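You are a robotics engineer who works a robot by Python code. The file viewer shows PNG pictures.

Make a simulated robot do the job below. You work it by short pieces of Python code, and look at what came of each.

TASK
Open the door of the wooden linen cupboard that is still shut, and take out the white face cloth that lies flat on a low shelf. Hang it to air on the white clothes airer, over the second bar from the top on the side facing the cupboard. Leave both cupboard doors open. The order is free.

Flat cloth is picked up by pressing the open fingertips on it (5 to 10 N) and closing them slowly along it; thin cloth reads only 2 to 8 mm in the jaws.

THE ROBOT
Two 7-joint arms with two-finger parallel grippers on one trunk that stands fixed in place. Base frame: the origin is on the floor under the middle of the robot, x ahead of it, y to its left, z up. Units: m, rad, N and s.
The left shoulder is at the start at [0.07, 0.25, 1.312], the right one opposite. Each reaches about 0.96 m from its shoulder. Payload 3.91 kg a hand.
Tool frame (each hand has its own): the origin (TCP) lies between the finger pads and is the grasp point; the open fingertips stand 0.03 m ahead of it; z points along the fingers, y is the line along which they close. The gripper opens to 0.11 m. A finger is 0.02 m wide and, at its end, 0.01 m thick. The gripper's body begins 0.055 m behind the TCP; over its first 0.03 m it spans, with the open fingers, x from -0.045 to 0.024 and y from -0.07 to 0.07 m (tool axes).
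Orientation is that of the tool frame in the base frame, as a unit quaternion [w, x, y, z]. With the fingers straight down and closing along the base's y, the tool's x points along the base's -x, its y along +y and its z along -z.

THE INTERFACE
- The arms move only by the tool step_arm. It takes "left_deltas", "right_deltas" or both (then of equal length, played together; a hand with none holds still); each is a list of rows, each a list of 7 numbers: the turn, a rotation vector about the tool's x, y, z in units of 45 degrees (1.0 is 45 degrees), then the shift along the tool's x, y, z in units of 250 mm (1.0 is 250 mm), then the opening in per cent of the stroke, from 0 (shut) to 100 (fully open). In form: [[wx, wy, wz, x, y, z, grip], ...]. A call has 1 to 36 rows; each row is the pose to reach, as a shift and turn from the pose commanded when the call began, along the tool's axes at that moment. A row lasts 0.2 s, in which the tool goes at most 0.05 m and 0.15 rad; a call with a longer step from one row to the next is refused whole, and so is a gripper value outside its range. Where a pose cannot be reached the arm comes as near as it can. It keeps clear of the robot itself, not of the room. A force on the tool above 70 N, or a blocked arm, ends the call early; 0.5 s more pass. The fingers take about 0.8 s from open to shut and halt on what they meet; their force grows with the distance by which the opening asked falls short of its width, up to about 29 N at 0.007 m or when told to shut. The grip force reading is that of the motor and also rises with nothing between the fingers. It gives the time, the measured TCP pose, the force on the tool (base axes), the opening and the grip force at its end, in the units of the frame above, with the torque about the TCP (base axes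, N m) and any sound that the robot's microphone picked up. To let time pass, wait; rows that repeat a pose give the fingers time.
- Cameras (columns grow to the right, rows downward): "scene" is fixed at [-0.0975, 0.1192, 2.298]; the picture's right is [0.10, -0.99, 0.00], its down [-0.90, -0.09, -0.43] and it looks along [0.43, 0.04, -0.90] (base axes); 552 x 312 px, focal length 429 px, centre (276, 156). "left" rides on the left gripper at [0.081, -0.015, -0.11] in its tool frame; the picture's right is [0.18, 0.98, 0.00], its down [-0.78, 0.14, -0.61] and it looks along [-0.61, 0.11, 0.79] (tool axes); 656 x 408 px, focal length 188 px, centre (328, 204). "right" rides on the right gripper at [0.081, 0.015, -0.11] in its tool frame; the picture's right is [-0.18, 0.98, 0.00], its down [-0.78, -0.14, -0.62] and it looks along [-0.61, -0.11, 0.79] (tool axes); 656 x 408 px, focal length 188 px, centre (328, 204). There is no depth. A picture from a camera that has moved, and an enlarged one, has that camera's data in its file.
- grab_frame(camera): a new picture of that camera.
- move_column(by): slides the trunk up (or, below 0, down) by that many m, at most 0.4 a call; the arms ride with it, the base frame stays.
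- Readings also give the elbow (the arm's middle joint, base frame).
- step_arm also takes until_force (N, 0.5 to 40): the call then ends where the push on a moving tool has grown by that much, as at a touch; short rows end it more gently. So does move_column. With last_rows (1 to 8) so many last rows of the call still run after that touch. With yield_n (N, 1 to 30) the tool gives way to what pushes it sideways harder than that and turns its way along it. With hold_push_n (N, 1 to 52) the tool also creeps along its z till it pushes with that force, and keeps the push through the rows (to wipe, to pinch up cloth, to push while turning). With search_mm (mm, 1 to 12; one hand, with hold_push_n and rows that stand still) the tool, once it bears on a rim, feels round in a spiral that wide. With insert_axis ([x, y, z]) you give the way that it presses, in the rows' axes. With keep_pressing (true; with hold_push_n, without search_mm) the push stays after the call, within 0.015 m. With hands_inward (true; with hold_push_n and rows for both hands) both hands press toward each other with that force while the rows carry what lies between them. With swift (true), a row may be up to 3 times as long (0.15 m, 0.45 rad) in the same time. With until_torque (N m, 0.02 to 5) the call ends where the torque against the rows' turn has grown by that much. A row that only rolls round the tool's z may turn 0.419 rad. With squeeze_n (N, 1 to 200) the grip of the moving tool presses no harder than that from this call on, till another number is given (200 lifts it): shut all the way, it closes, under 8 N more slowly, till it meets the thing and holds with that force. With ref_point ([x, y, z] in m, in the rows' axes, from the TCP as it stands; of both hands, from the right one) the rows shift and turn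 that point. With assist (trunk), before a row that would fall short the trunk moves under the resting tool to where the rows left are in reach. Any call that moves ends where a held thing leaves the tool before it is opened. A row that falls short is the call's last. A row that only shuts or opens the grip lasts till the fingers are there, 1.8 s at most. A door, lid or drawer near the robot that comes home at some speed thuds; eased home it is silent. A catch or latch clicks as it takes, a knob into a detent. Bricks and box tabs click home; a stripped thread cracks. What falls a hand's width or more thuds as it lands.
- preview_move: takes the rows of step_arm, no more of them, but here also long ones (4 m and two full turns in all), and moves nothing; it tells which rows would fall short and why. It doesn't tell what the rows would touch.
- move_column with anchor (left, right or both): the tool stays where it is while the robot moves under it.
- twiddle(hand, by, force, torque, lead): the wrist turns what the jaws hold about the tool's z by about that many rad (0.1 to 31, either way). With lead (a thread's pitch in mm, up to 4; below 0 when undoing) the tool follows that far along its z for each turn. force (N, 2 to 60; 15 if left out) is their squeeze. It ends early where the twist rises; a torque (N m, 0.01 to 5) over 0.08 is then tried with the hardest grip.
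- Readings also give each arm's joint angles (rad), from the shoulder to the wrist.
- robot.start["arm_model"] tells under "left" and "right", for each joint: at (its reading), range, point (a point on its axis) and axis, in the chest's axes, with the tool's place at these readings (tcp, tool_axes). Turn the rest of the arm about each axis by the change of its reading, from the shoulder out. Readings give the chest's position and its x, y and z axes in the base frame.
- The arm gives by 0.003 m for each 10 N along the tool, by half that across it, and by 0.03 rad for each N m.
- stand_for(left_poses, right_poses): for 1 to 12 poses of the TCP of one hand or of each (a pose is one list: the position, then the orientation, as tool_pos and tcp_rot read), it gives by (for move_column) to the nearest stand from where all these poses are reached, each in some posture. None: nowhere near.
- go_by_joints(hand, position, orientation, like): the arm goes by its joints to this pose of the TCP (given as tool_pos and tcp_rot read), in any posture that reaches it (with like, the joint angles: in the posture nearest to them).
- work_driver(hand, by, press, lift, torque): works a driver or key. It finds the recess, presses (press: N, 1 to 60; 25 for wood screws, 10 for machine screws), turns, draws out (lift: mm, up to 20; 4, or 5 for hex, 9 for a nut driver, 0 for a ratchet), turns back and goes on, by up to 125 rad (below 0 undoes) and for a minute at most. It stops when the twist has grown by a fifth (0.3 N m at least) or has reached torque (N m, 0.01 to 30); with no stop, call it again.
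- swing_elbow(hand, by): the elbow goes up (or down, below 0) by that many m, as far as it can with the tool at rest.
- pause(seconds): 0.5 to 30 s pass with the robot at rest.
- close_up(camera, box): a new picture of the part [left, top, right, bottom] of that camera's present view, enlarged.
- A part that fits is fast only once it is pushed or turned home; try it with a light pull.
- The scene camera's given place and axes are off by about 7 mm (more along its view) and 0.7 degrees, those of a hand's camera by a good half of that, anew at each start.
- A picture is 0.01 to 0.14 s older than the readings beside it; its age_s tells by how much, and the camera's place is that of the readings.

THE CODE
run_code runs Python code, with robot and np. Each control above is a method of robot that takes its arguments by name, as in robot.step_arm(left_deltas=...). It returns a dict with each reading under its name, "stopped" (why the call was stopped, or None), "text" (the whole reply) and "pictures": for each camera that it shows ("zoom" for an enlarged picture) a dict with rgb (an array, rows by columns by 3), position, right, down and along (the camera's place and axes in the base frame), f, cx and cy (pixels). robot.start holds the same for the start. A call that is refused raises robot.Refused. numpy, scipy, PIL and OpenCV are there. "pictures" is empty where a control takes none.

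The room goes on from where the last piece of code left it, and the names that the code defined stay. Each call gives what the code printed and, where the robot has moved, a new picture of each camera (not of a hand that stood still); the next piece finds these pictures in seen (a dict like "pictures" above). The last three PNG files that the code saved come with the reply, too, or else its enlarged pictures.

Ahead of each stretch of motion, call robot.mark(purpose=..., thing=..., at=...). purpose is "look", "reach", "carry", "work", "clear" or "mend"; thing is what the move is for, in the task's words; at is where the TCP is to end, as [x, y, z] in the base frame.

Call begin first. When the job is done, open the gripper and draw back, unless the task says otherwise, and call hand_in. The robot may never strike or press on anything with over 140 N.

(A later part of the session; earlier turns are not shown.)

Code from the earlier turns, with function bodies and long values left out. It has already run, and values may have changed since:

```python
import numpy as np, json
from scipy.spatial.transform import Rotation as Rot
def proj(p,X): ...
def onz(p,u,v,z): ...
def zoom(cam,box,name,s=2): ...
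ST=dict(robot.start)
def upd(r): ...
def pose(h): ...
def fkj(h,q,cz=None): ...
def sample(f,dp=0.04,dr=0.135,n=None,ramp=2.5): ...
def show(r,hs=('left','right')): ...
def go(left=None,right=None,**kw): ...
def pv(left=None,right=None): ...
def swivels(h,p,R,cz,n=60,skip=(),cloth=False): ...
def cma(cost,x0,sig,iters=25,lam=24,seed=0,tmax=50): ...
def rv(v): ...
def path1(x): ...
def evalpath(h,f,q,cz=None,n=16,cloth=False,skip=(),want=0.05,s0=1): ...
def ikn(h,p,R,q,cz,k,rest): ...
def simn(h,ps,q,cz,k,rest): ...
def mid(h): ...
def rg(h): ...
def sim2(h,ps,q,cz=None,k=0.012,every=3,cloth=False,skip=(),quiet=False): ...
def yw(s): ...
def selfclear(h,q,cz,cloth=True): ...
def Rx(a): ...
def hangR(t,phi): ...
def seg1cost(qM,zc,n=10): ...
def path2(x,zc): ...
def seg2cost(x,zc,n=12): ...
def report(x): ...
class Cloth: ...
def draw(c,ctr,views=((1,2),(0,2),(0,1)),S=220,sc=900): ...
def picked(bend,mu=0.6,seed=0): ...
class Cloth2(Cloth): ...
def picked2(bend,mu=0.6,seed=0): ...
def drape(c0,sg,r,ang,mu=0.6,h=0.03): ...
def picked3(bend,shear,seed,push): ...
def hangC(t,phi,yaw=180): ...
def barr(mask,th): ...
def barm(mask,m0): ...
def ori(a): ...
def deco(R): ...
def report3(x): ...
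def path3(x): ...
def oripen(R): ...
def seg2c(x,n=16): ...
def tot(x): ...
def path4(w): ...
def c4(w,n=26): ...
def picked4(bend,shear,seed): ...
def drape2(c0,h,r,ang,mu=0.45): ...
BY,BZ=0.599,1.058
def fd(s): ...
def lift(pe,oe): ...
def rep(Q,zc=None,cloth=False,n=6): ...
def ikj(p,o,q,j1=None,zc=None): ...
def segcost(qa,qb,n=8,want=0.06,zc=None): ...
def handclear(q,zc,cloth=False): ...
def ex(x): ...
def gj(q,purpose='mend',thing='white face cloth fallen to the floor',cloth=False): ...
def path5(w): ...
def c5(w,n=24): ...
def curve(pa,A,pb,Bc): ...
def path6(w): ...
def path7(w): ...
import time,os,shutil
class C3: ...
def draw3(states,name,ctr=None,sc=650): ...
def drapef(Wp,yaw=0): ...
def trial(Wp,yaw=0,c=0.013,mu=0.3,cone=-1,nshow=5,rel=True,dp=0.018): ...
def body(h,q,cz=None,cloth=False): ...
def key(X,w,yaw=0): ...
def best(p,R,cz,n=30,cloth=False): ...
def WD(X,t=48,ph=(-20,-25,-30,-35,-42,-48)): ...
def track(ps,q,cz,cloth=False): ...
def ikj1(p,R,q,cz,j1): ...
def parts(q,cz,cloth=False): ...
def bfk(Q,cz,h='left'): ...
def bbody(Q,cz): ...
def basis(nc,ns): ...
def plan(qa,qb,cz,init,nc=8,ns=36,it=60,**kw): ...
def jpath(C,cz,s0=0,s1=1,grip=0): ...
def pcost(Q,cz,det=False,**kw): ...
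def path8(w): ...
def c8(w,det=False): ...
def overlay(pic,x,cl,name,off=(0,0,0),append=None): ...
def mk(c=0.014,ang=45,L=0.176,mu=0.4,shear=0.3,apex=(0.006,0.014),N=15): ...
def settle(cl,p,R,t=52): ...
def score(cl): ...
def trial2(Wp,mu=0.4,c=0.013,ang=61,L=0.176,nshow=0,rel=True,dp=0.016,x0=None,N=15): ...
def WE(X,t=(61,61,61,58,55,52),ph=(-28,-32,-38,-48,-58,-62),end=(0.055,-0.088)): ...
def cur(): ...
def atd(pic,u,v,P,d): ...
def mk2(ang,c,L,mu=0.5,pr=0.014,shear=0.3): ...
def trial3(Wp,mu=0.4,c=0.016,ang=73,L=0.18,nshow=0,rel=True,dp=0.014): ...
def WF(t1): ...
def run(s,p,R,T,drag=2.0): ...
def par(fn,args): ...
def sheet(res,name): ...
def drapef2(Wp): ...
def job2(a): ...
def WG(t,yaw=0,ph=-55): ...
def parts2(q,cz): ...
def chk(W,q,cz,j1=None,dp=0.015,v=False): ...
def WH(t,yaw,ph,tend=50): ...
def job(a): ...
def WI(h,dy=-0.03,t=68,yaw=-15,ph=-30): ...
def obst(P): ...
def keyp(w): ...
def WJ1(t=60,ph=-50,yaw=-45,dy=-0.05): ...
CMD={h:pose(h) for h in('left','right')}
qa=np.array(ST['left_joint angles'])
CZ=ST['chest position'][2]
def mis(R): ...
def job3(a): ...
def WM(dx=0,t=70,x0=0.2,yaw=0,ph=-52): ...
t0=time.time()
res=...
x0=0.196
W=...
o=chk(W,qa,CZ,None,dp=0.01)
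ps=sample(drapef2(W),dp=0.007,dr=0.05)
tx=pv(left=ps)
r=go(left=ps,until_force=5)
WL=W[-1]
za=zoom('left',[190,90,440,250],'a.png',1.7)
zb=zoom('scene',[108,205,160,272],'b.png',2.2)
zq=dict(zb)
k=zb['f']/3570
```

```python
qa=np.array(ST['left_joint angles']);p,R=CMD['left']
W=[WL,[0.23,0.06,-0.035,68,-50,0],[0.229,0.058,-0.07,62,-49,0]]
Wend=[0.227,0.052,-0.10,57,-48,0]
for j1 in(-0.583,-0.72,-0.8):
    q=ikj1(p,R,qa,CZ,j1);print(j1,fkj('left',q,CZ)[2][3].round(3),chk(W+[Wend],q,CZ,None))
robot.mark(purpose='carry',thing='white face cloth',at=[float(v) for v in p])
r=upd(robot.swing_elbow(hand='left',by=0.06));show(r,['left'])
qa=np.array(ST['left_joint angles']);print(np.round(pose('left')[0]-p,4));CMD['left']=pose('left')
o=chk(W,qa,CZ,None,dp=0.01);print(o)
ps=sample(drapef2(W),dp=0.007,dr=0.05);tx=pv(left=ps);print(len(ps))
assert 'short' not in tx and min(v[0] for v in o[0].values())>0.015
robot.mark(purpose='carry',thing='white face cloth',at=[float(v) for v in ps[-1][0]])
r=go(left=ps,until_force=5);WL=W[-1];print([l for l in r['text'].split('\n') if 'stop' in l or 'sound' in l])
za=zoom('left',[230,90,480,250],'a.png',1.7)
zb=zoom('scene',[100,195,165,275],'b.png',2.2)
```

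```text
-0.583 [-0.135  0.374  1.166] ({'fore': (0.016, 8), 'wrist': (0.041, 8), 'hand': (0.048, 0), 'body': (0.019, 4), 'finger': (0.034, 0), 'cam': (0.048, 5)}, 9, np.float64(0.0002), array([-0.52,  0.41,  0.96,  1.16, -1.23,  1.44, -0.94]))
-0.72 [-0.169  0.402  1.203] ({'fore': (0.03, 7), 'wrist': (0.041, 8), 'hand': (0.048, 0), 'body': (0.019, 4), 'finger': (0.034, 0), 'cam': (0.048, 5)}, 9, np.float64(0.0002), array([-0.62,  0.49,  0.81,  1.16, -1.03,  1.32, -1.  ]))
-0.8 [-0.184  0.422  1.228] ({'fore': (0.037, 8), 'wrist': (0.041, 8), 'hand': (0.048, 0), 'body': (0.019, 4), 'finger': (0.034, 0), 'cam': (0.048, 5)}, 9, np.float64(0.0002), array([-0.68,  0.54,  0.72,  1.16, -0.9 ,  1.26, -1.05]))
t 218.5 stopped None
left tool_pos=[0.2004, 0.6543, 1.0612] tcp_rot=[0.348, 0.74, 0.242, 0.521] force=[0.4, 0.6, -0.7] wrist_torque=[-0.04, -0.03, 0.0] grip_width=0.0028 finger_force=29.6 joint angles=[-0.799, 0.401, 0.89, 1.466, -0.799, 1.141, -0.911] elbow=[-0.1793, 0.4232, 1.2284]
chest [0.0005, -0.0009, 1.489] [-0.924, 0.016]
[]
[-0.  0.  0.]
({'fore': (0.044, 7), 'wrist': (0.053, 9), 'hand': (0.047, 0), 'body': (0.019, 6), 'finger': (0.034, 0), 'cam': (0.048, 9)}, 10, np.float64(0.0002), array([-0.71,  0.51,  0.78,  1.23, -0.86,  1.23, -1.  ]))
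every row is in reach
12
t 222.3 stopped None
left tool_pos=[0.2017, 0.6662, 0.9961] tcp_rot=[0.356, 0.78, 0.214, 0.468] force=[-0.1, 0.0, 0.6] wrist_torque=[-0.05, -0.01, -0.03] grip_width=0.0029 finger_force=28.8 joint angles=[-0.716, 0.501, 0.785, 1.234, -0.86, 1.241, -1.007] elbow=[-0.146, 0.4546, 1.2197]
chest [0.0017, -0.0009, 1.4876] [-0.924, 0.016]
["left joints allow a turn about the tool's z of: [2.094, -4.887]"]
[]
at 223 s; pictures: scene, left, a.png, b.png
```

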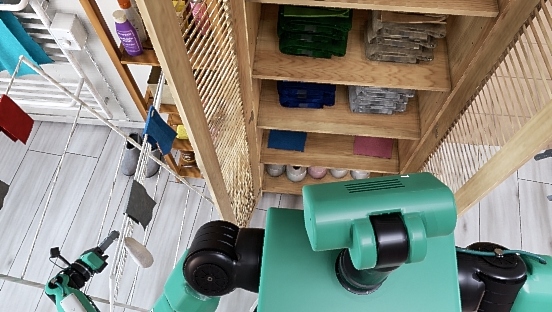

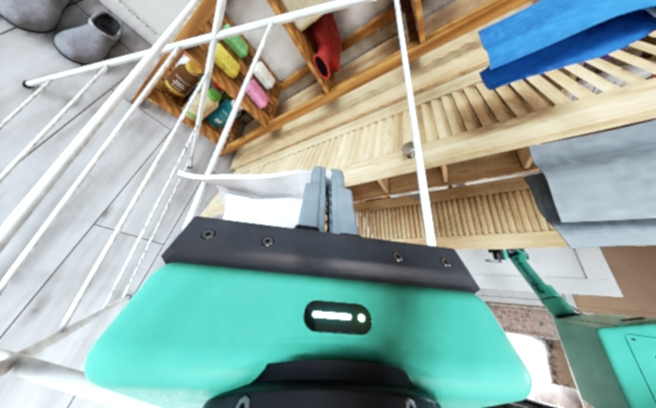

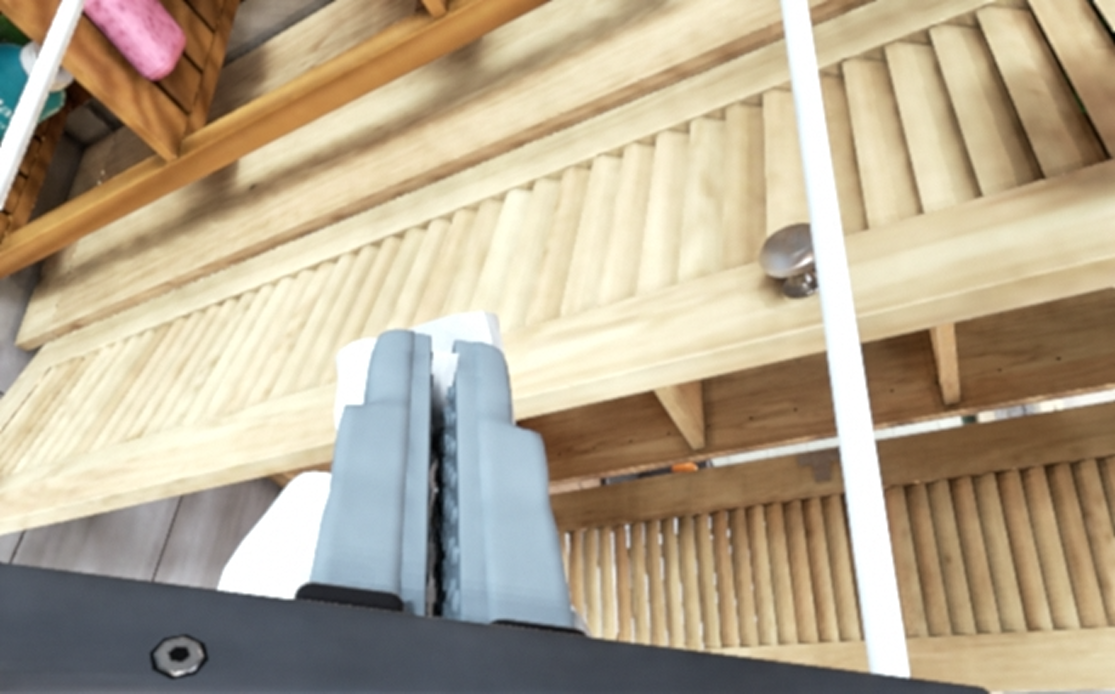

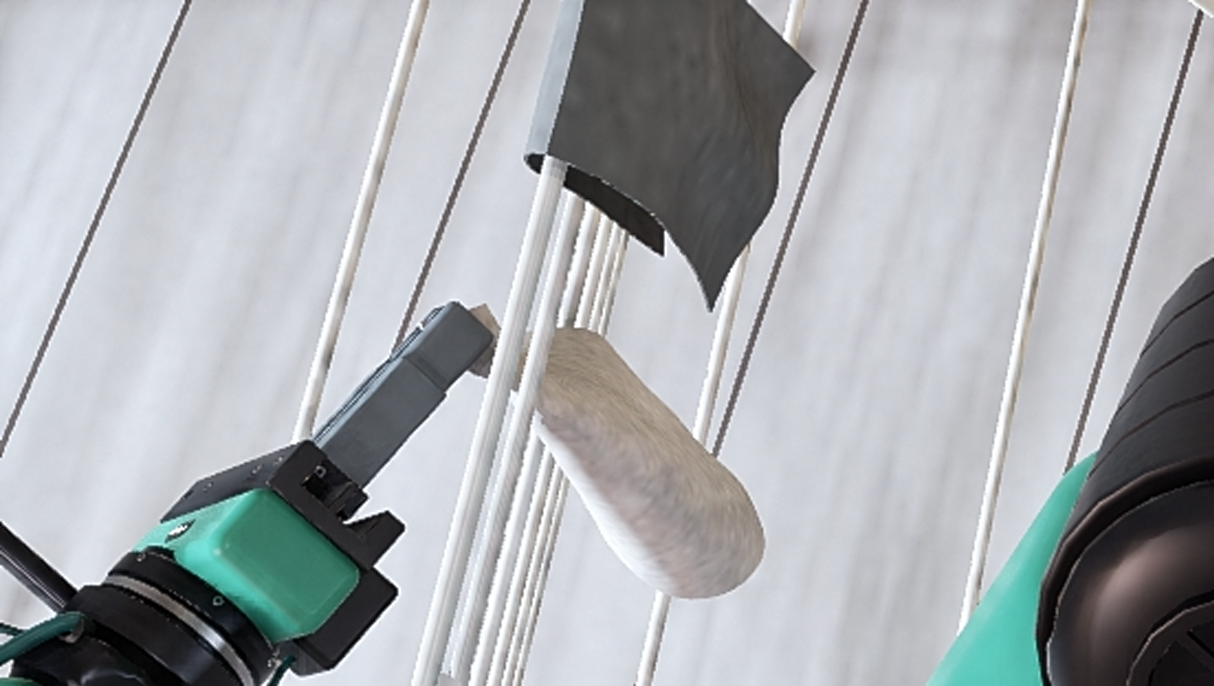

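```python
za=zoom('left',[150,110,400,270],'a.png',1.7)
zb=zoom('scene',[100,205,165,285],'b.png',2.2)
print(ST['left_grip_width'],ST['left_finger_force'])
```

```text
0.0029 28.8
at 227 s; pictures: a.png, b.png
```

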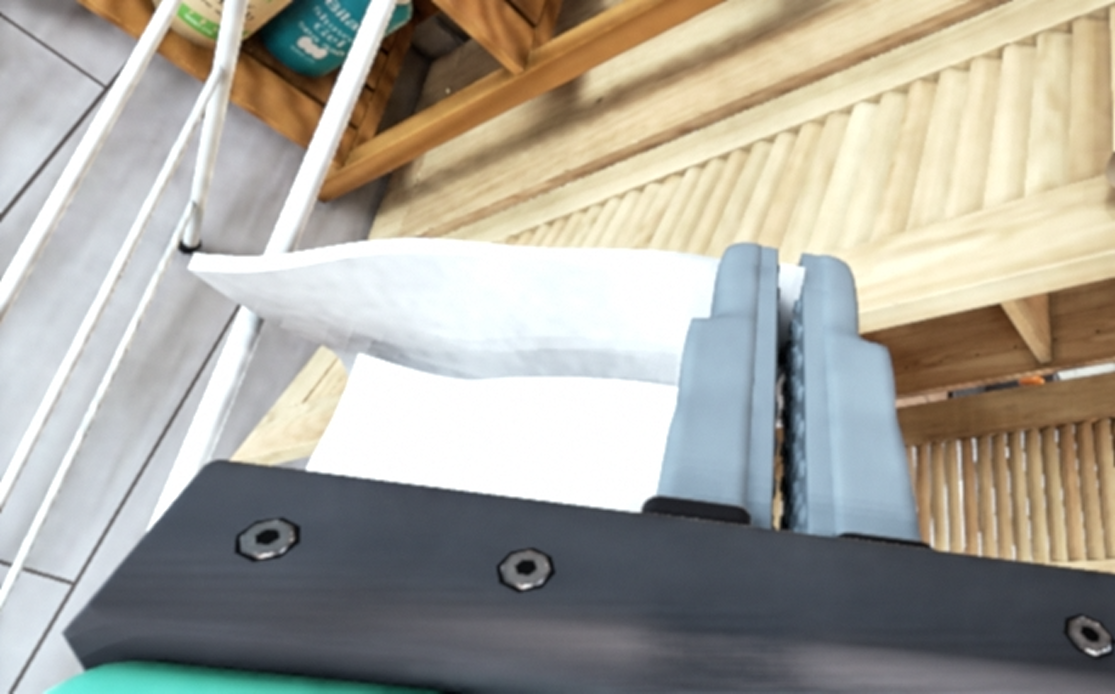

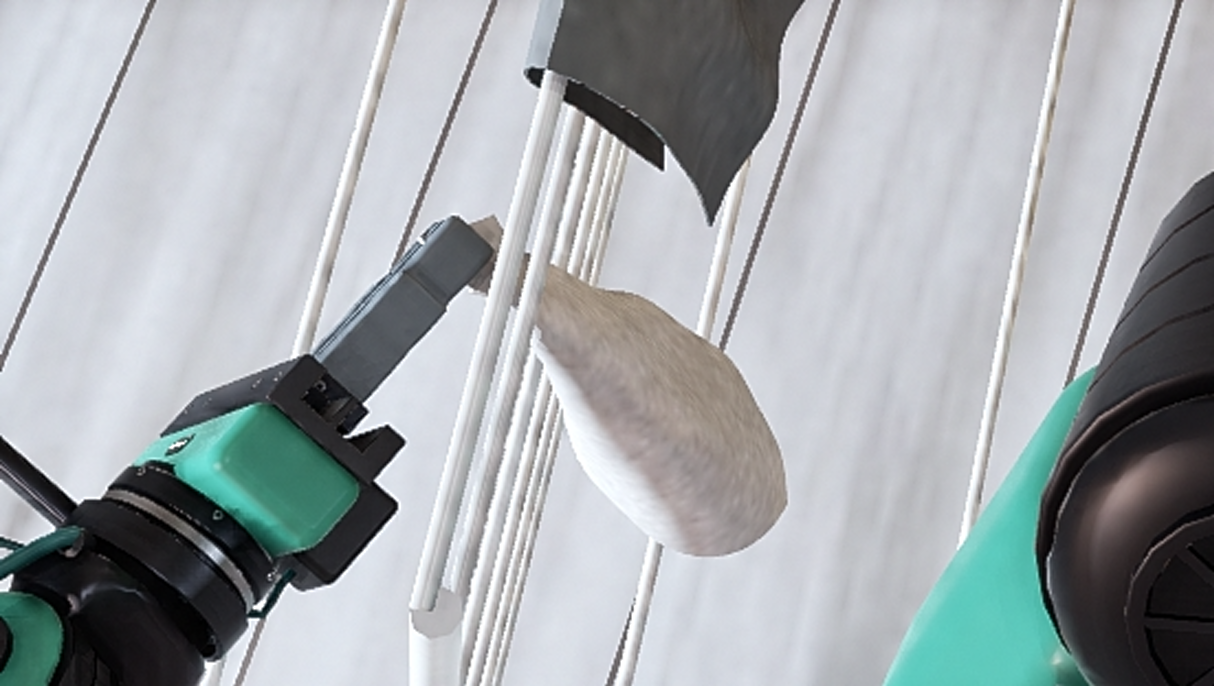

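```python
def load(cl):
    x=cl.x;e0,e1=cl.E[:,0],cl.E[:,1];A=x[e0,1:]-cl.bar;Bv=x[e1,1:]-x[e0,1:];t=np.clip(-(A*Bv).sum(1)/((Bv*Bv).sum(1)+1e-12),0,1)
    fn=np.maximum(0,cl.rb-np.linalg.norm(A+t[:,None]*Bv,axis=1))*60;return fn.sum()/(cl.m.sum()*9.81)
def job4(a):
    W,mu,c,ang,N=a;cl=mk(ang=ang,L=0.18,c=c,mu=mu,apex=(0.007,0.022),N=N);cl.pin=np.where(cl.uv.sum(1)<1.1*cl.h)[0];S=[];LD=[]
    ps=sample(drapef2(W),dp=0.012,dr=0.07);p,R,_=ps[0];o=np.array([0,-0.06,0]);loc=cl.loc
    cl.loc=np.c_[0.004-cl.uv[:,0],0*cl.uv[:,0],0.012+cl.uv[:,1]];cl.init(p+o,hangC(45,0,0),-1);cl.loc=loc;cl.run(p+o,hangC(ang-10,0,0),0.4,drag=8);cl.run(p+o,R,0.5,drag=8);cl.run(p,R,0.5,drag=8)
    idx=set(np.linspace(0,len(ps)-1,7).astype(int)[1:])
    for i,(p,R,g) in enumerate(ps):
        l=[];pa,Ra=cl.p,cl.R
        for s in(.25,.5,.75,1):cl.run(pa+(p-pa)*s,Rot.from_rotvec(Rot.from_matrix(R@Ra.T).as_rotvec()*s).as_matrix()@Ra,0.05);l.append(load(cl))
        LD.append(round(float(np.mean(l)),1))
        if i in idx:S.append((cl.x.copy(),cl.T))
    cl.run(p,R,0.3);sh=cl.share();cl.held=False;cl.run(p,R,0.8);S.append((cl.x.copy(),cl.T))
    return S,(round(sh,2),round(cl.share(),2),float(np.ptp(cl.x[:,0]).round(3)),round(float((cl.x[:,2]@cl.m)/cl.m.sum()-BZ),3),LD)
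WS=[0.185,-0.032,0.068,65,-38,-26]
Wfail=[WS,[x0-0.003,-0.016,0.042,66,-50,-12],[x0,0.003,0.027,68,-52,-4],[x0+0.016,0.027,0.017,70,-52,0],[x0+0.032,0.05,-0.004,70,-50,0],[0.23,0.06,-0.035,68,-50,0],[0.229,0.058,-0.07,62,-49,0],[0.227,0.052,-0.10,57,-48,0]]
def WN(el,dx=0.032,r=0.112):
    a=np.radians(el)
    return [WS,[x0-0.003,-0.016,0.042,66,-50,-12],[x0,0.003,0.028,68,-52,-4],[x0+dx*.5,0.03,0.025,70,-55,0],[x0+dx,0.06*np.cos(a),0.012+0.06*np.sin(a),70,-58,0],[x0+dx,r*np.cos(a),0.004+r*np.sin(a),70,-58,0],[x0+dx,0.085,-0.015,68,-50,0],[x0+dx,0.066,-0.055,64,-48,0],[x0+dx,0.045,-0.085,58,-48,0]]
t0=time.time();res=par(job4,[(Wfail,1.1,0.016,72,15),(WN(10),1.1,0.016,72,15),(WN(22),1.1,0.016,72,15),(WN(38),1.1,0.016,72,15)]);sheet(res,'a.png');print(time.time()-t0)
```

```text
(0.52, 0.53, 0.21, -0.026, [0.0, 0.0, 0.0, 0.0, 0.1, 0.1, 0.1, 0.2, 0.5, 1.3, 2.6, 3.5, 3.5, 3.3, 4.8, 5.9, 6.0, 7.4, 4.9, 4.2, 3.5, 1.6, 1.4])
(0.38, 0.43, 0.213, -0.348, [0.0, 0.0, 0.0, 0.0, 0.1, 0.1, 0.1, 0.2, 0.5, 1.5, 2.6, 2.0, 3.4, 2.6, 2.7, 2.4, 2.1, 1.8, 1.9, 1.4, 1.2, 1.1, 1.0, 1.1, 1.2, 1.3, 1.7, 2.4, 3.0, 3.1])
(0.4, 0.37, 0.207, -0.03, [0.0, 0.0, 0.0, 0.0, 0.1, 0.1, 0.1, 0.2, 0.5, 1.6, 2.6, 2.1, 3.0, 1.7, 1.7, 2.2, 1.9, 1.2, 1.0, 0.9, 1.1, 1.1, 1.1, 1.1, 1.1, 1.2, 1.1, 1.3, 1.5, 1.9, 2.0])
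(0.43, 0.46, 0.183, -0.025, [0.0, 0.0, 0.0, 0.0, 0.1, 0.1, 0.1, 0.2, 0.6, 1.6, 2.6, 1.9, 2.7, 1.5, 1.4, 1.9, 1.2, 1.2, 0.8, 0.7, 0.7, 0.7, 0.9, 1.3, 1.4, 1.6, 1.7, 1.7, 1.9, 2.1, 1.8, 1.6, 1.8])
56.557026624679565
at 227 s; pictures: a.png
```

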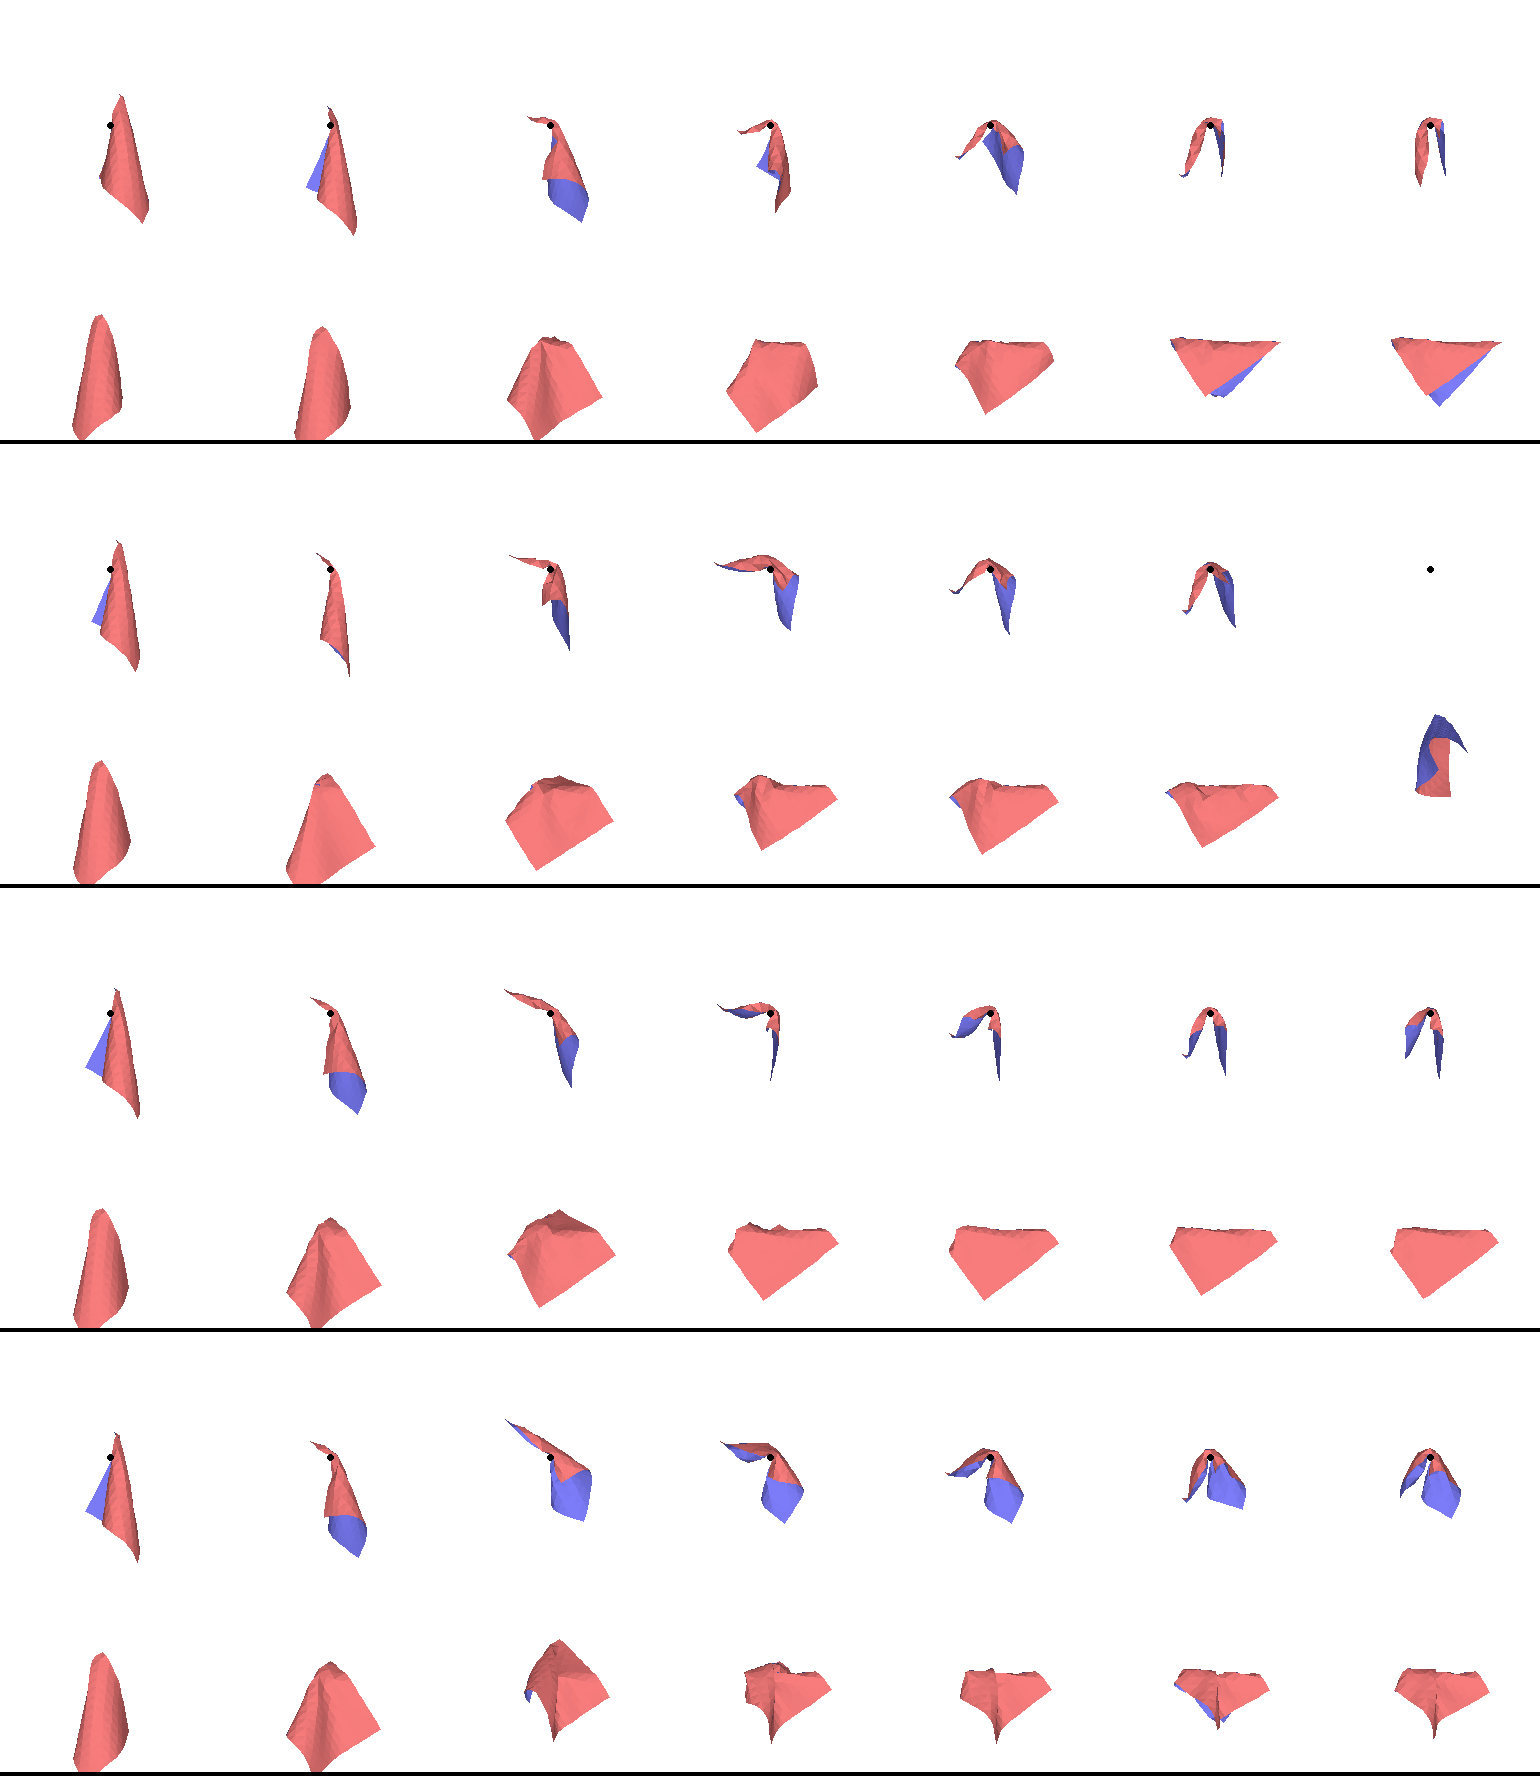

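```python
def WO(el,dx=0.032,r=0.125,re=1.0):
    a=np.radians(el)
    return [WS,[x0-0.003,-0.016,0.042,66,-50,-12],[x0,0.003,0.028,68,-52,-4],[x0+dx*.5,0.03,0.023,70,-54,0],[x0+dx,0.06*np.cos(a),0.008+0.06*np.sin(a),70,-56,0],[x0+dx,r*np.cos(a),0.004+r*np.sin(a),70,-56,0],[x0+dx,0.103*re,-0.008,69,-44,0],[x0+dx,0.08*re,-0.06*re,66,-42,0],[x0+dx,0.048,-0.092*re,60,-46,0]]
qs=np.array([-0.757,0.34,1.115,1.688,-1.098,1.66,-0.892])
print(chk(WO(20),qs,CZ,None,dp=0.012,v=True));print(chk(WO(20),qs,CZ,-0.95,dp=0.012))
t0=time.time();res=par(job4,[(WO(20),1.1,0.016,72,15),(WO(20,0.042),1.1,0.014,72,15),(WO(14,0.032),1.1,0.015,72,12),(WO(20,0.04),1.1,0.016,78,12)]);sheet(res,'a.png');print(time.time()-t0)
```

```text
0 [ 0.185 -0.032  0.067] [-0.75  0.34  1.11  1.69 -1.1   1.65 -0.87] {'fore': 0.053, 'wrist': 0.084, 'hand': 0.055, 'body': 0.018, 'finger': 0.032, 'cam': 0.133}
2 [ 0.189 -0.026  0.055] [-0.74  0.31  1.1   1.66 -1.09  1.59 -0.78] {'fore': 0.05, 'wrist': 0.075, 'hand': 0.047, 'body': 0.017, 'finger': 0.041, 'cam': 0.131}
4 [ 0.194 -0.012  0.038] [-0.72  0.26  1.11  1.63 -1.09  1.5  -0.7 ] {'fore': 0.047, 'wrist': 0.061, 'hand': 0.033, 'body': 0.013, 'finger': 0.021, 'cam': 0.123}
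6 [0.199 0.01  0.026] [-0.68  0.21  1.13  1.61 -1.09  1.4  -0.67] {'fore': 0.047, 'wrist': 0.052, 'hand': 0.028, 'body': 0.015, 'finger': 0.012, 'cam': 0.121}
8 [0.213 0.031 0.023] [-0.64  0.24  1.13  1.56 -1.09  1.36 -0.65] {'fore': 0.04, 'wrist': 0.055, 'hand': 0.037, 'body': 0.023, 'finger': 0.029, 'cam': 0.108}
10 [0.226 0.05  0.027] [-0.61  0.29  1.12  1.51 -1.08  1.36 -0.61] {'fore': 0.038, 'wrist': 0.069, 'hand': 0.058, 'body': 0.041, 'finger': 0.045, 'cam': 0.094}
12 [0.228 0.073 0.033] [-0.6   0.34  1.13  1.45 -1.07  1.38 -0.61] {'fore': 0.043, 'wrist': 0.081, 'hand': 0.082, 'body': 0.063, 'finger': 0.067, 'cam': 0.081}
14 [0.228 0.095 0.04 ] [-0.59  0.4   1.15  1.39 -1.06  1.4  -0.61] {'fore': 0.052, 'wrist': 0.063, 'hand': 0.082, 'body': 0.069, 'finger': 0.09, 'cam': 0.065}
16 [0.228 0.117 0.046] [-0.59  0.45  1.16  1.33 -1.05  1.42 -0.62] {'fore': 0.056, 'wrist': 0.045, 'hand': 0.064, 'body': 0.051, 'finger': 0.112, 'cam': 0.052}
18 [0.228 0.111 0.022] [-0.57  0.42  1.14  1.32 -1.1   1.4  -0.74] {'fore': 0.05, 'wrist': 0.049, 'hand': 0.066, 'body': 0.05, 'finger': 0.098, 'cam': 0.059}
20 [ 0.228  0.105 -0.002] [-0.55  0.4   1.13  1.31 -1.14  1.38 -0.85] {'fore': 0.045, 'wrist': 0.051, 'hand': 0.068, 'body': 0.054, 'finger': 0.088, 'cam': 0.063}
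22 [ 0.228  0.097 -0.025] [-0.54  0.38  1.11  1.28 -1.16  1.38 -0.91] {'fore': 0.037, 'wrist': 0.052, 'hand': 0.069, 'body': 0.052, 'finger': 0.083, 'cam': 0.053}
24 [ 0.228  0.087 -0.047] [-0.53  0.37  1.08  1.26 -1.18  1.38 -0.96] {'fore': 0.03, 'wrist': 0.052, 'hand': 0.07, 'body': 0.037, 'finger': 0.083, 'cam': 0.047}
26 [ 0.228  0.074 -0.068] [-0.52  0.36  1.05  1.24 -1.21  1.38 -0.99] {'fore': 0.024, 'wrist': 0.054, 'hand': 0.058, 'body': 0.029, 'finger': 0.086, 'cam': 0.049}
28 [ 0.228  0.056 -0.086] [-0.53  0.36  1.01  1.23 -1.23  1.4  -0.97] {'fore': 0.019, 'wrist': 0.056, 'hand': 0.046, 'body': 0.028, 'finger': 0.086, 'cam': 0.056}
30 [ 0.228  0.048 -0.092] [-0.53  0.37  0.99  1.22 -1.23  1.41 -0.95] {'fore': 0.016, 'wrist': 0.052, 'hand': 0.042, 'body': 0.027, 'finger': 0.085, 'cam': 0.059}
({'fore': (0.016, 30), 'wrist': (0.045, 16), 'hand': (0.028, 5), 'body': (0.012, 5), 'finger': (0.011, 5), 'cam': (0.047, 24)}, 31, np.float64(0.0002), array([-0.53,  0.37,  0.99,  1.22, -1.23,  1.41, -0.95]))
({'fore': (0.031, 30), 'wrist': (0.045, 16), 'hand': (0.028, 5), 'body': (0.012, 5), 'finger': (0.011, 5), 'cam': (0.047, 24)}, 31, np.float64(0.0002), array([-0.66,  0.46,  0.8 ,  1.22, -0.98,  1.25, -1.03]))
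(0.54, 0.55, 0.207, -0.025, [0.0, 0.0, 0.0, 0.0, 0.1, 0.1, 0.1, 0.2, 0.6, 1.6, 2.9, 2.2, 2.5, 2.8, 2.6, 1.2, 2.1, 1.7, 1.2, 0.9, 0.9, 1.0, 1.0, 1.0, 1.1, 1.1, 1.1, 1.1, 1.1, 1.2, 1.2, 1.2, 1.2])
(0.51, 0.62, 0.147, -0.025, [0.0, 0.0, 0.0, 0.0, 0.1, 0.1, 0.1, 0.2, 0.5, 1.3, 2.6, 2.2, 3.0, 2.4, 2.3, 2.5, 2.8, 3.0, 1.3, 1.5, 1.1, 1.1, 1.1, 1.4, 1.4, 1.4, 1.4, 1.4, 1.5, 1.6, 1.8, 1.9, 1.8, 1.8])
(0.47, 0.46, 0.187, -0.026, [0.1, 0.0, 0.0, 0.1, 0.0, 0.1, 0.1, 0.1, 0.3, 0.9, 1.7, 2.4, 2.5, 2.8, 3.9, 1.8, 1.7, 2.3, 2.2, 1.5, 1.0, 0.8, 0.9, 1.0, 1.0, 1.2, 1.3, 1.4, 1.6, 1.6, 1.8, 1.9, 2.0])
(0.47, 0.48, 0.165, -0.026, [0.1, 0.0, 0.0, 0.1, 0.1, 0.1, 0.1, 0.2, 0.3, 0.8, 1.6, 2.1, 2.2, 1.9, 1.9, 2.3, 2.9, 1.7, 1.9, 1.5, 1.3, 1.1, 0.9, 1.0, 1.0, 1.1, 1.2, 1.3, 1.4, 1.5, 1.6, 1.7, 1.8, 1.9])
65.19160676002502
at 227 s; pictures: a.png
```

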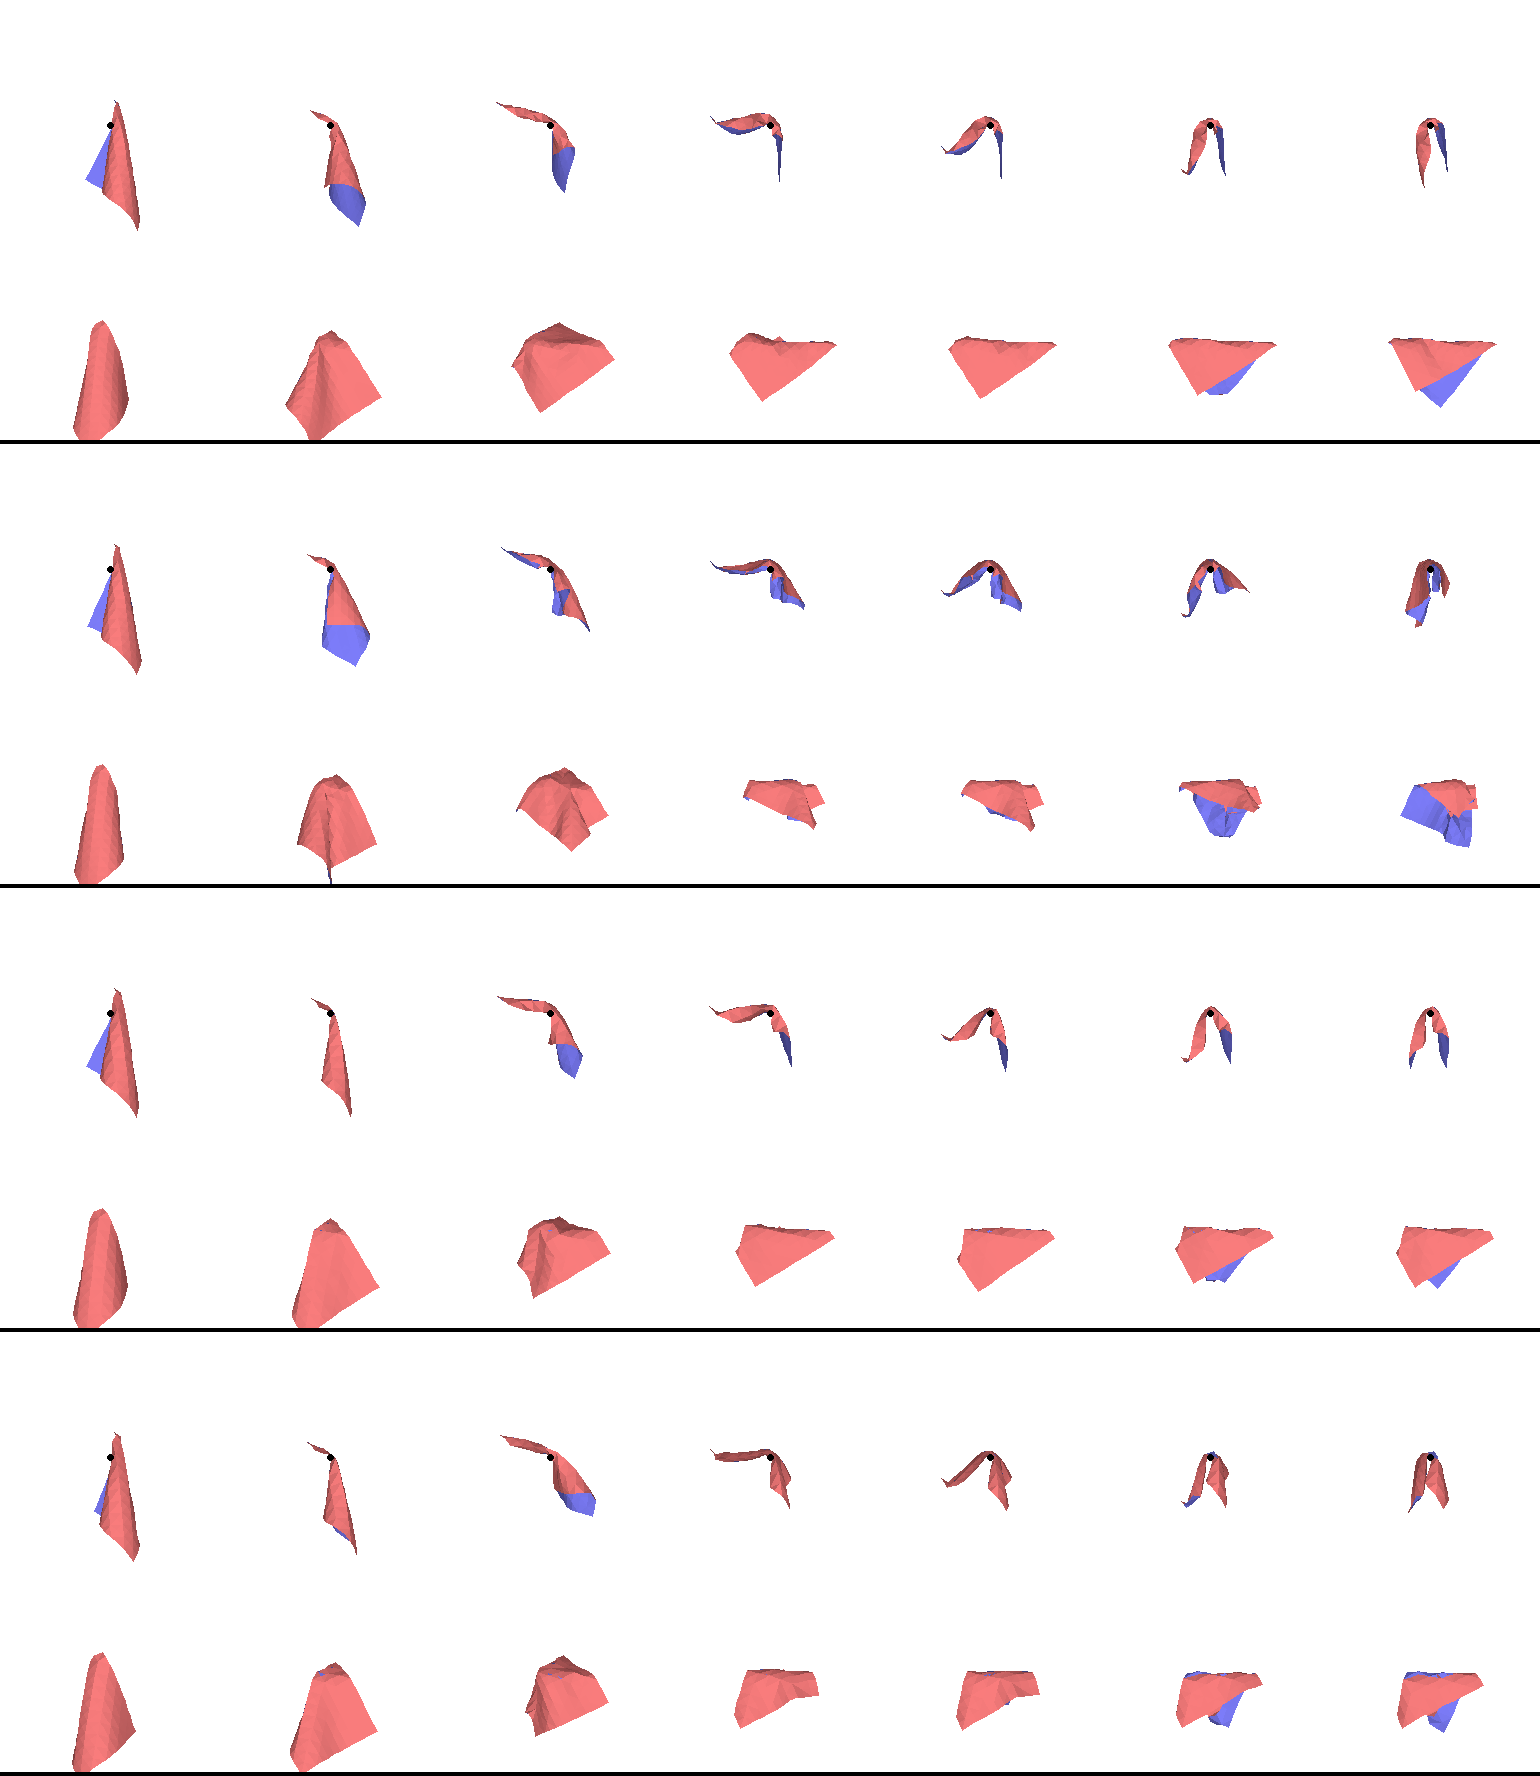

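```python
qa=np.array(ST['left_joint angles']);CZ=ST['chest position'][2]
W=[WL,[0.222,0.076,0.0,62,-42,-3],[0.21,0.078,0.13,62,-38,-10],[0.2,0.068,0.25,62,-38,-16],[0.182,0.025,0.277,62,-42,-26],[0.156,-0.028,0.256,62,-50,-38],[0.149,-0.048,0.222,62,-50,-40]]
o=chk(W,qa,CZ,None,dp=0.02);print(o)
ps=sample(drapef2(W),dp=0.02,dr=0.08);tx=pv(left=ps);print(len(ps))
assert 'short' not in tx and min(v[0] for v in o[0].values())>0.017
robot.mark(purpose='mend',thing='white face cloth',at=[float(v) for v in ps[-1][0]])
r=go(left=ps);WL=W[-1]
zb=zoom('scene',[85,225,165,300],'b.png',2)
```

```text
({'fore': (0.045, 0), 'wrist': (0.053, 0), 'hand': (0.057, 0), 'body': (0.022, 0), 'finger': (0.022, 25), 'cam': (0.049, 0)}, 27, np.float64(0.0002), array([-1.12,  0.58,  1.25,  1.81, -0.68,  1.78, -0.67]))
every row is in reach
27
t 232.9 stopped None
left tool_pos=[0.1353, 0.5771, 1.2897] tcp_rot=[0.498, 0.805, -0.058, 0.317] force=[0.1, 0.6, 0.4] wrist_torque=[0.05, 0.01, 0.05] grip_width=0.0029 finger_force=29.2 joint angles=[-0.951, 0.532, 1.299, 1.806, -0.768, 1.894, -0.546] elbow=[-0.1989, 0.4689, 1.2917]
chest [-0.0, -0.0003, 1.4898] [-0.924, 0.016]
["left joints allow a turn about the tool's z of: [2.443, -3.665]"]
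at 233 s; pictures: scene, left, b.png
```

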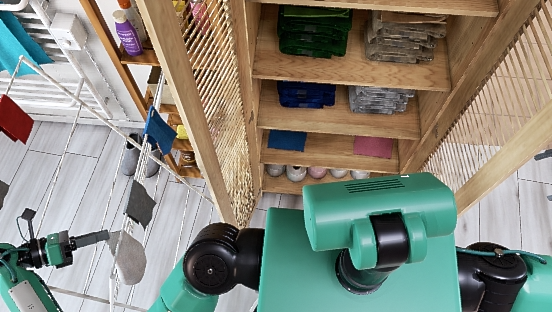

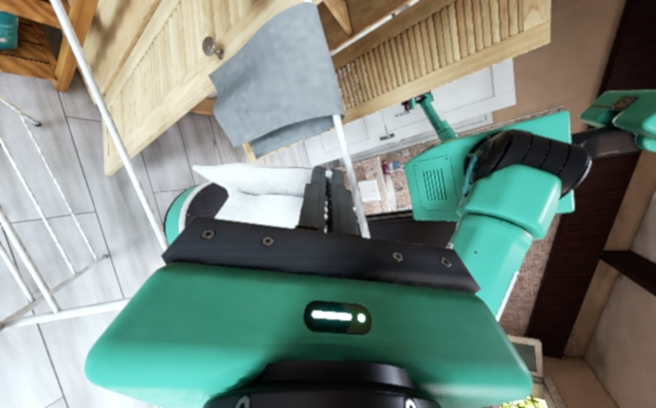

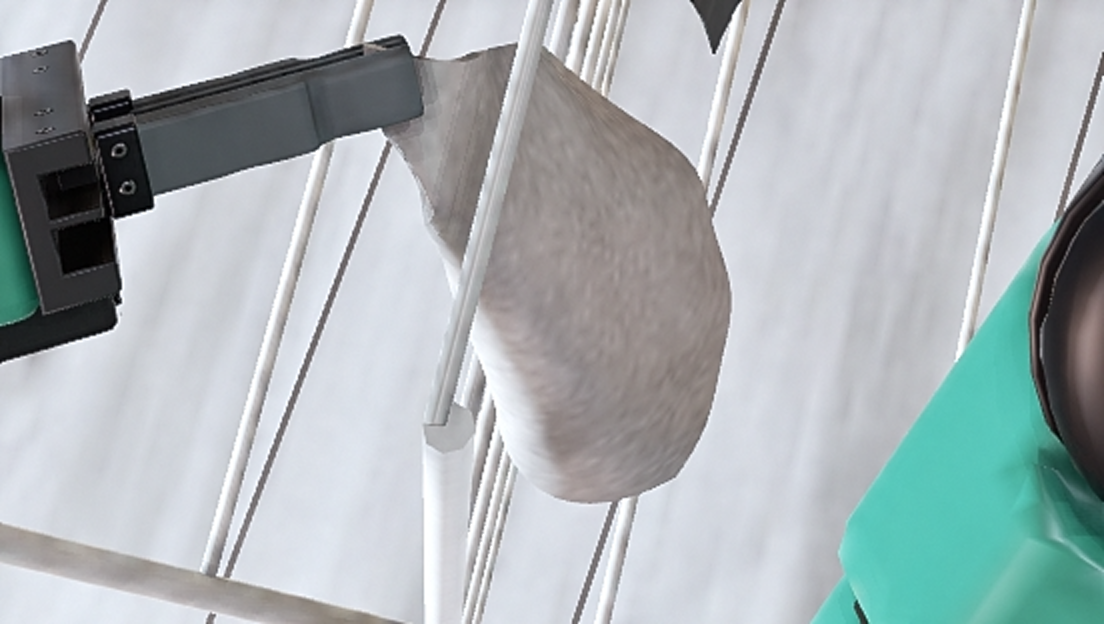

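```python
qa=np.array(ST['left_joint angles'])
W=[WL,[0.149,-0.052,0.18,62,-50,-40],[0.152,-0.05,0.115,62,-50,-40],WS]
o=chk(W,qa,CZ,None,dp=0.02);print(o)
ps=sample(drapef2(W),dp=0.014,dr=0.07);tx=pv(left=ps);print(len(ps))
assert 'short' not in tx and min(v[0] for v in o[0].values())>0.015
robot.mark(purpose='mend',thing='white face cloth',at=[float(v) for v in ps[-1][0]])
r=go(left=ps);WL=W[-1]
za=zoom('left',[170,90,420,250],'a.png',1.7)
zb=zoom('scene',[85,205,185,290],'b.png',2)
```

```text
({'fore': (0.053, 11), 'wrist': (0.085, 11), 'hand': (0.056, 11), 'body': (0.018, 8), 'finger': (0.022, 0), 'cam': (0.134, 3)}, 12, np.float64(0.0001), array([-0.75,  0.34,  1.12,  1.69, -1.11,  1.66, -0.88]))
every row is in reach
16
t 239.0 stopped None
left tool_pos=[0.1653, 0.5883, 1.1378] tcp_rot=[0.381, 0.817, -0.008, 0.433] force=[0.2, 0.8, -0.2] wrist_torque=[-0.05, 0.0, -0.04] grip_width=0.0028 finger_force=29.2 joint angles=[-0.752, 0.344, 1.124, 1.682, -1.103, 1.665, -0.887] elbow=[-0.1768, 0.4002, 1.2138]
chest [0.0002, -0.0007, 1.4898] [-0.924, 0.016]
["left joints allow a turn about the tool's z of: [2.094, -4.189]"]
at 240 s; pictures: scene, left, a.png, b.png
```

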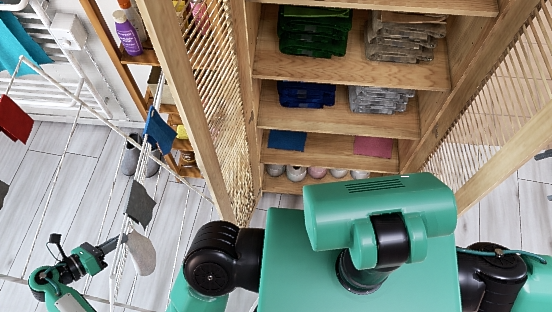

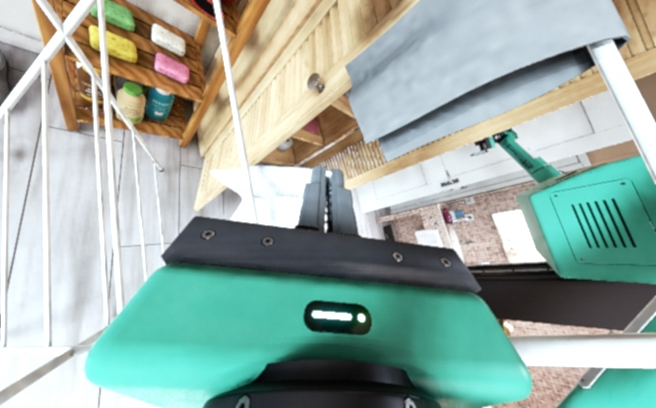

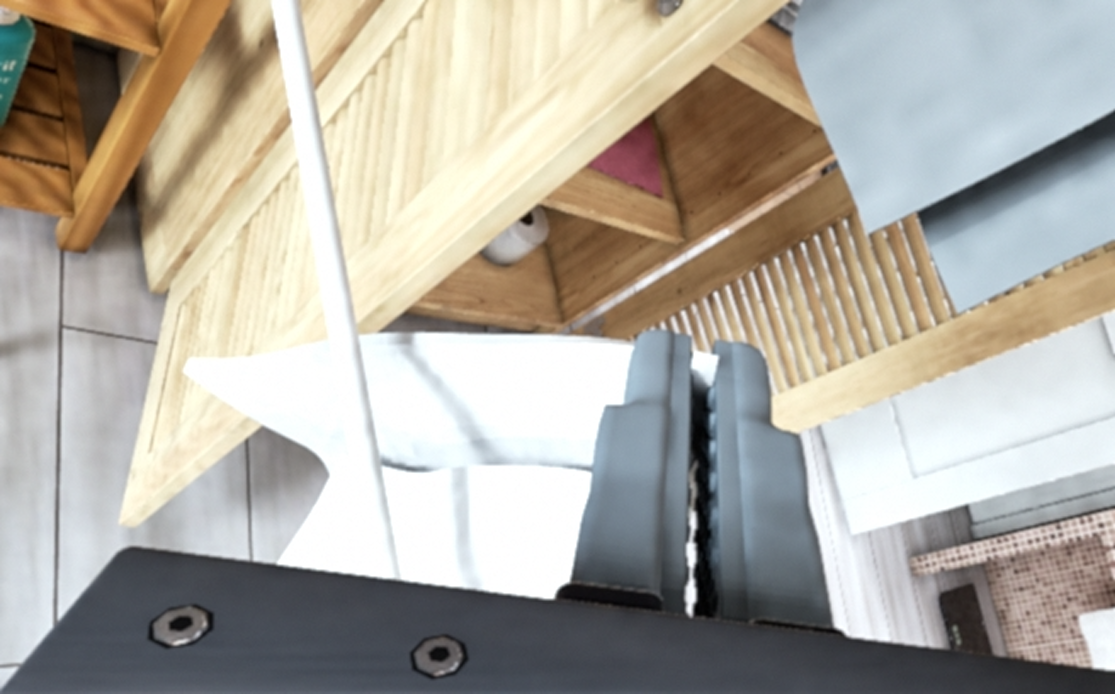

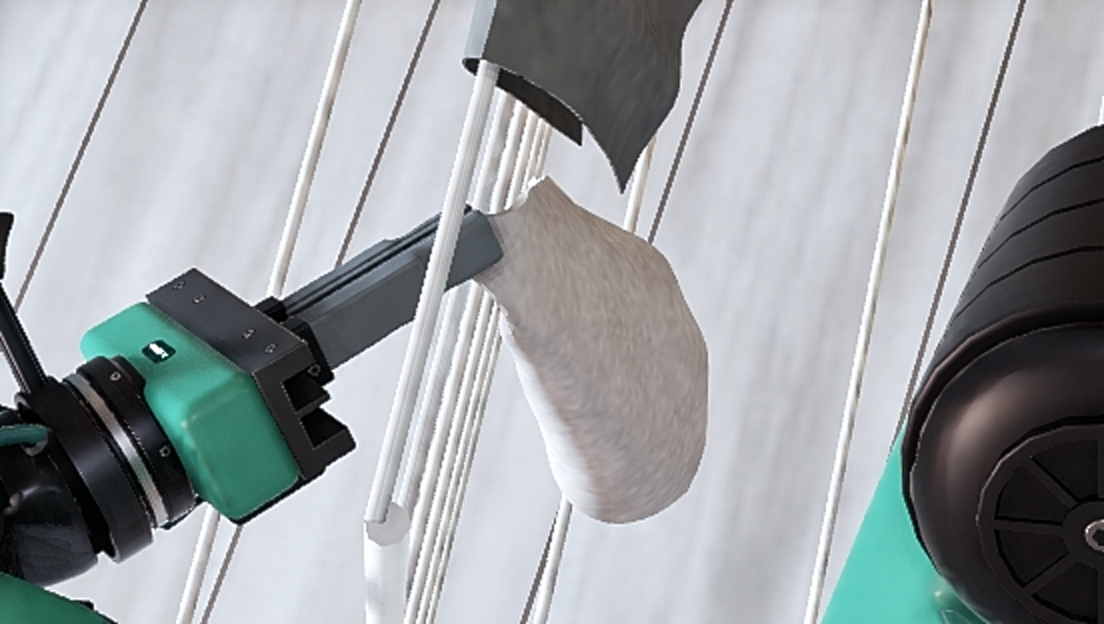

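```python
qa=np.array(ST['left_joint angles'])
W=[WL,[x0-0.003,-0.016,0.042,66,-50,-12],[x0,0.003,0.028,68,-52,-4],[x0+0.016,0.028,0.021,70,-54,0],[x0+0.032,0.056,0.024,70,-56,0],[x0+0.034,0.075,0.03,70,-56,0]]
o=chk(W,qa,CZ,None,dp=0.01);print(o)
ps=sample(drapef2(W),dp=0.007,dr=0.05);tx=pv(left=ps);print(len(ps))
assert 'short' not in tx and min(v[0] for v in o[0].values())>0.008
robot.mark(purpose='carry',thing='white face cloth',at=[float(v) for v in ps[-1][0]])
r=go(left=ps,until_force=5);WL=W[-1];print([l for l in r['text'].split('\n') if 'stop' in l or 'sound' in l])
za=zoom('left',[210,100,430,250],'a.png',1.7)
zb=zoom('scene',[100,200,160,272],'b.png',2.2)
```

```text
({'fore': (0.036, 11), 'wrist': (0.049, 8), 'hand': (0.027, 6), 'body': (0.012, 5), 'finger': (0.01, 6), 'cam': (0.079, 16)}, 17, np.float64(0.0001), array([-0.59,  0.35,  1.13,  1.44, -1.08,  1.38, -0.61]))
every row is in reach
25
t 247.1 stopped None
left tool_pos=[0.2029, 0.6842, 1.0953] tcp_rot=[0.384, 0.723, 0.268, 0.508] force=[1.1, 1.1, -0.9] wrist_torque=[0.05, -0.06, -0.05] grip_width=0.0027 finger_force=28.7 joint angles=[-0.602, 0.356, 1.126, 1.429, -1.056, 1.379, -0.627] elbow=[-0.1314, 0.4065, 1.1832]
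chest [0.0003, -0.0006, 1.4898] [-0.924, 0.016]
["left joints allow a turn about the tool's z of: [2.443, -4.189]"]
[]
at 248 s; pictures: scene, left, a.png, b.png
```

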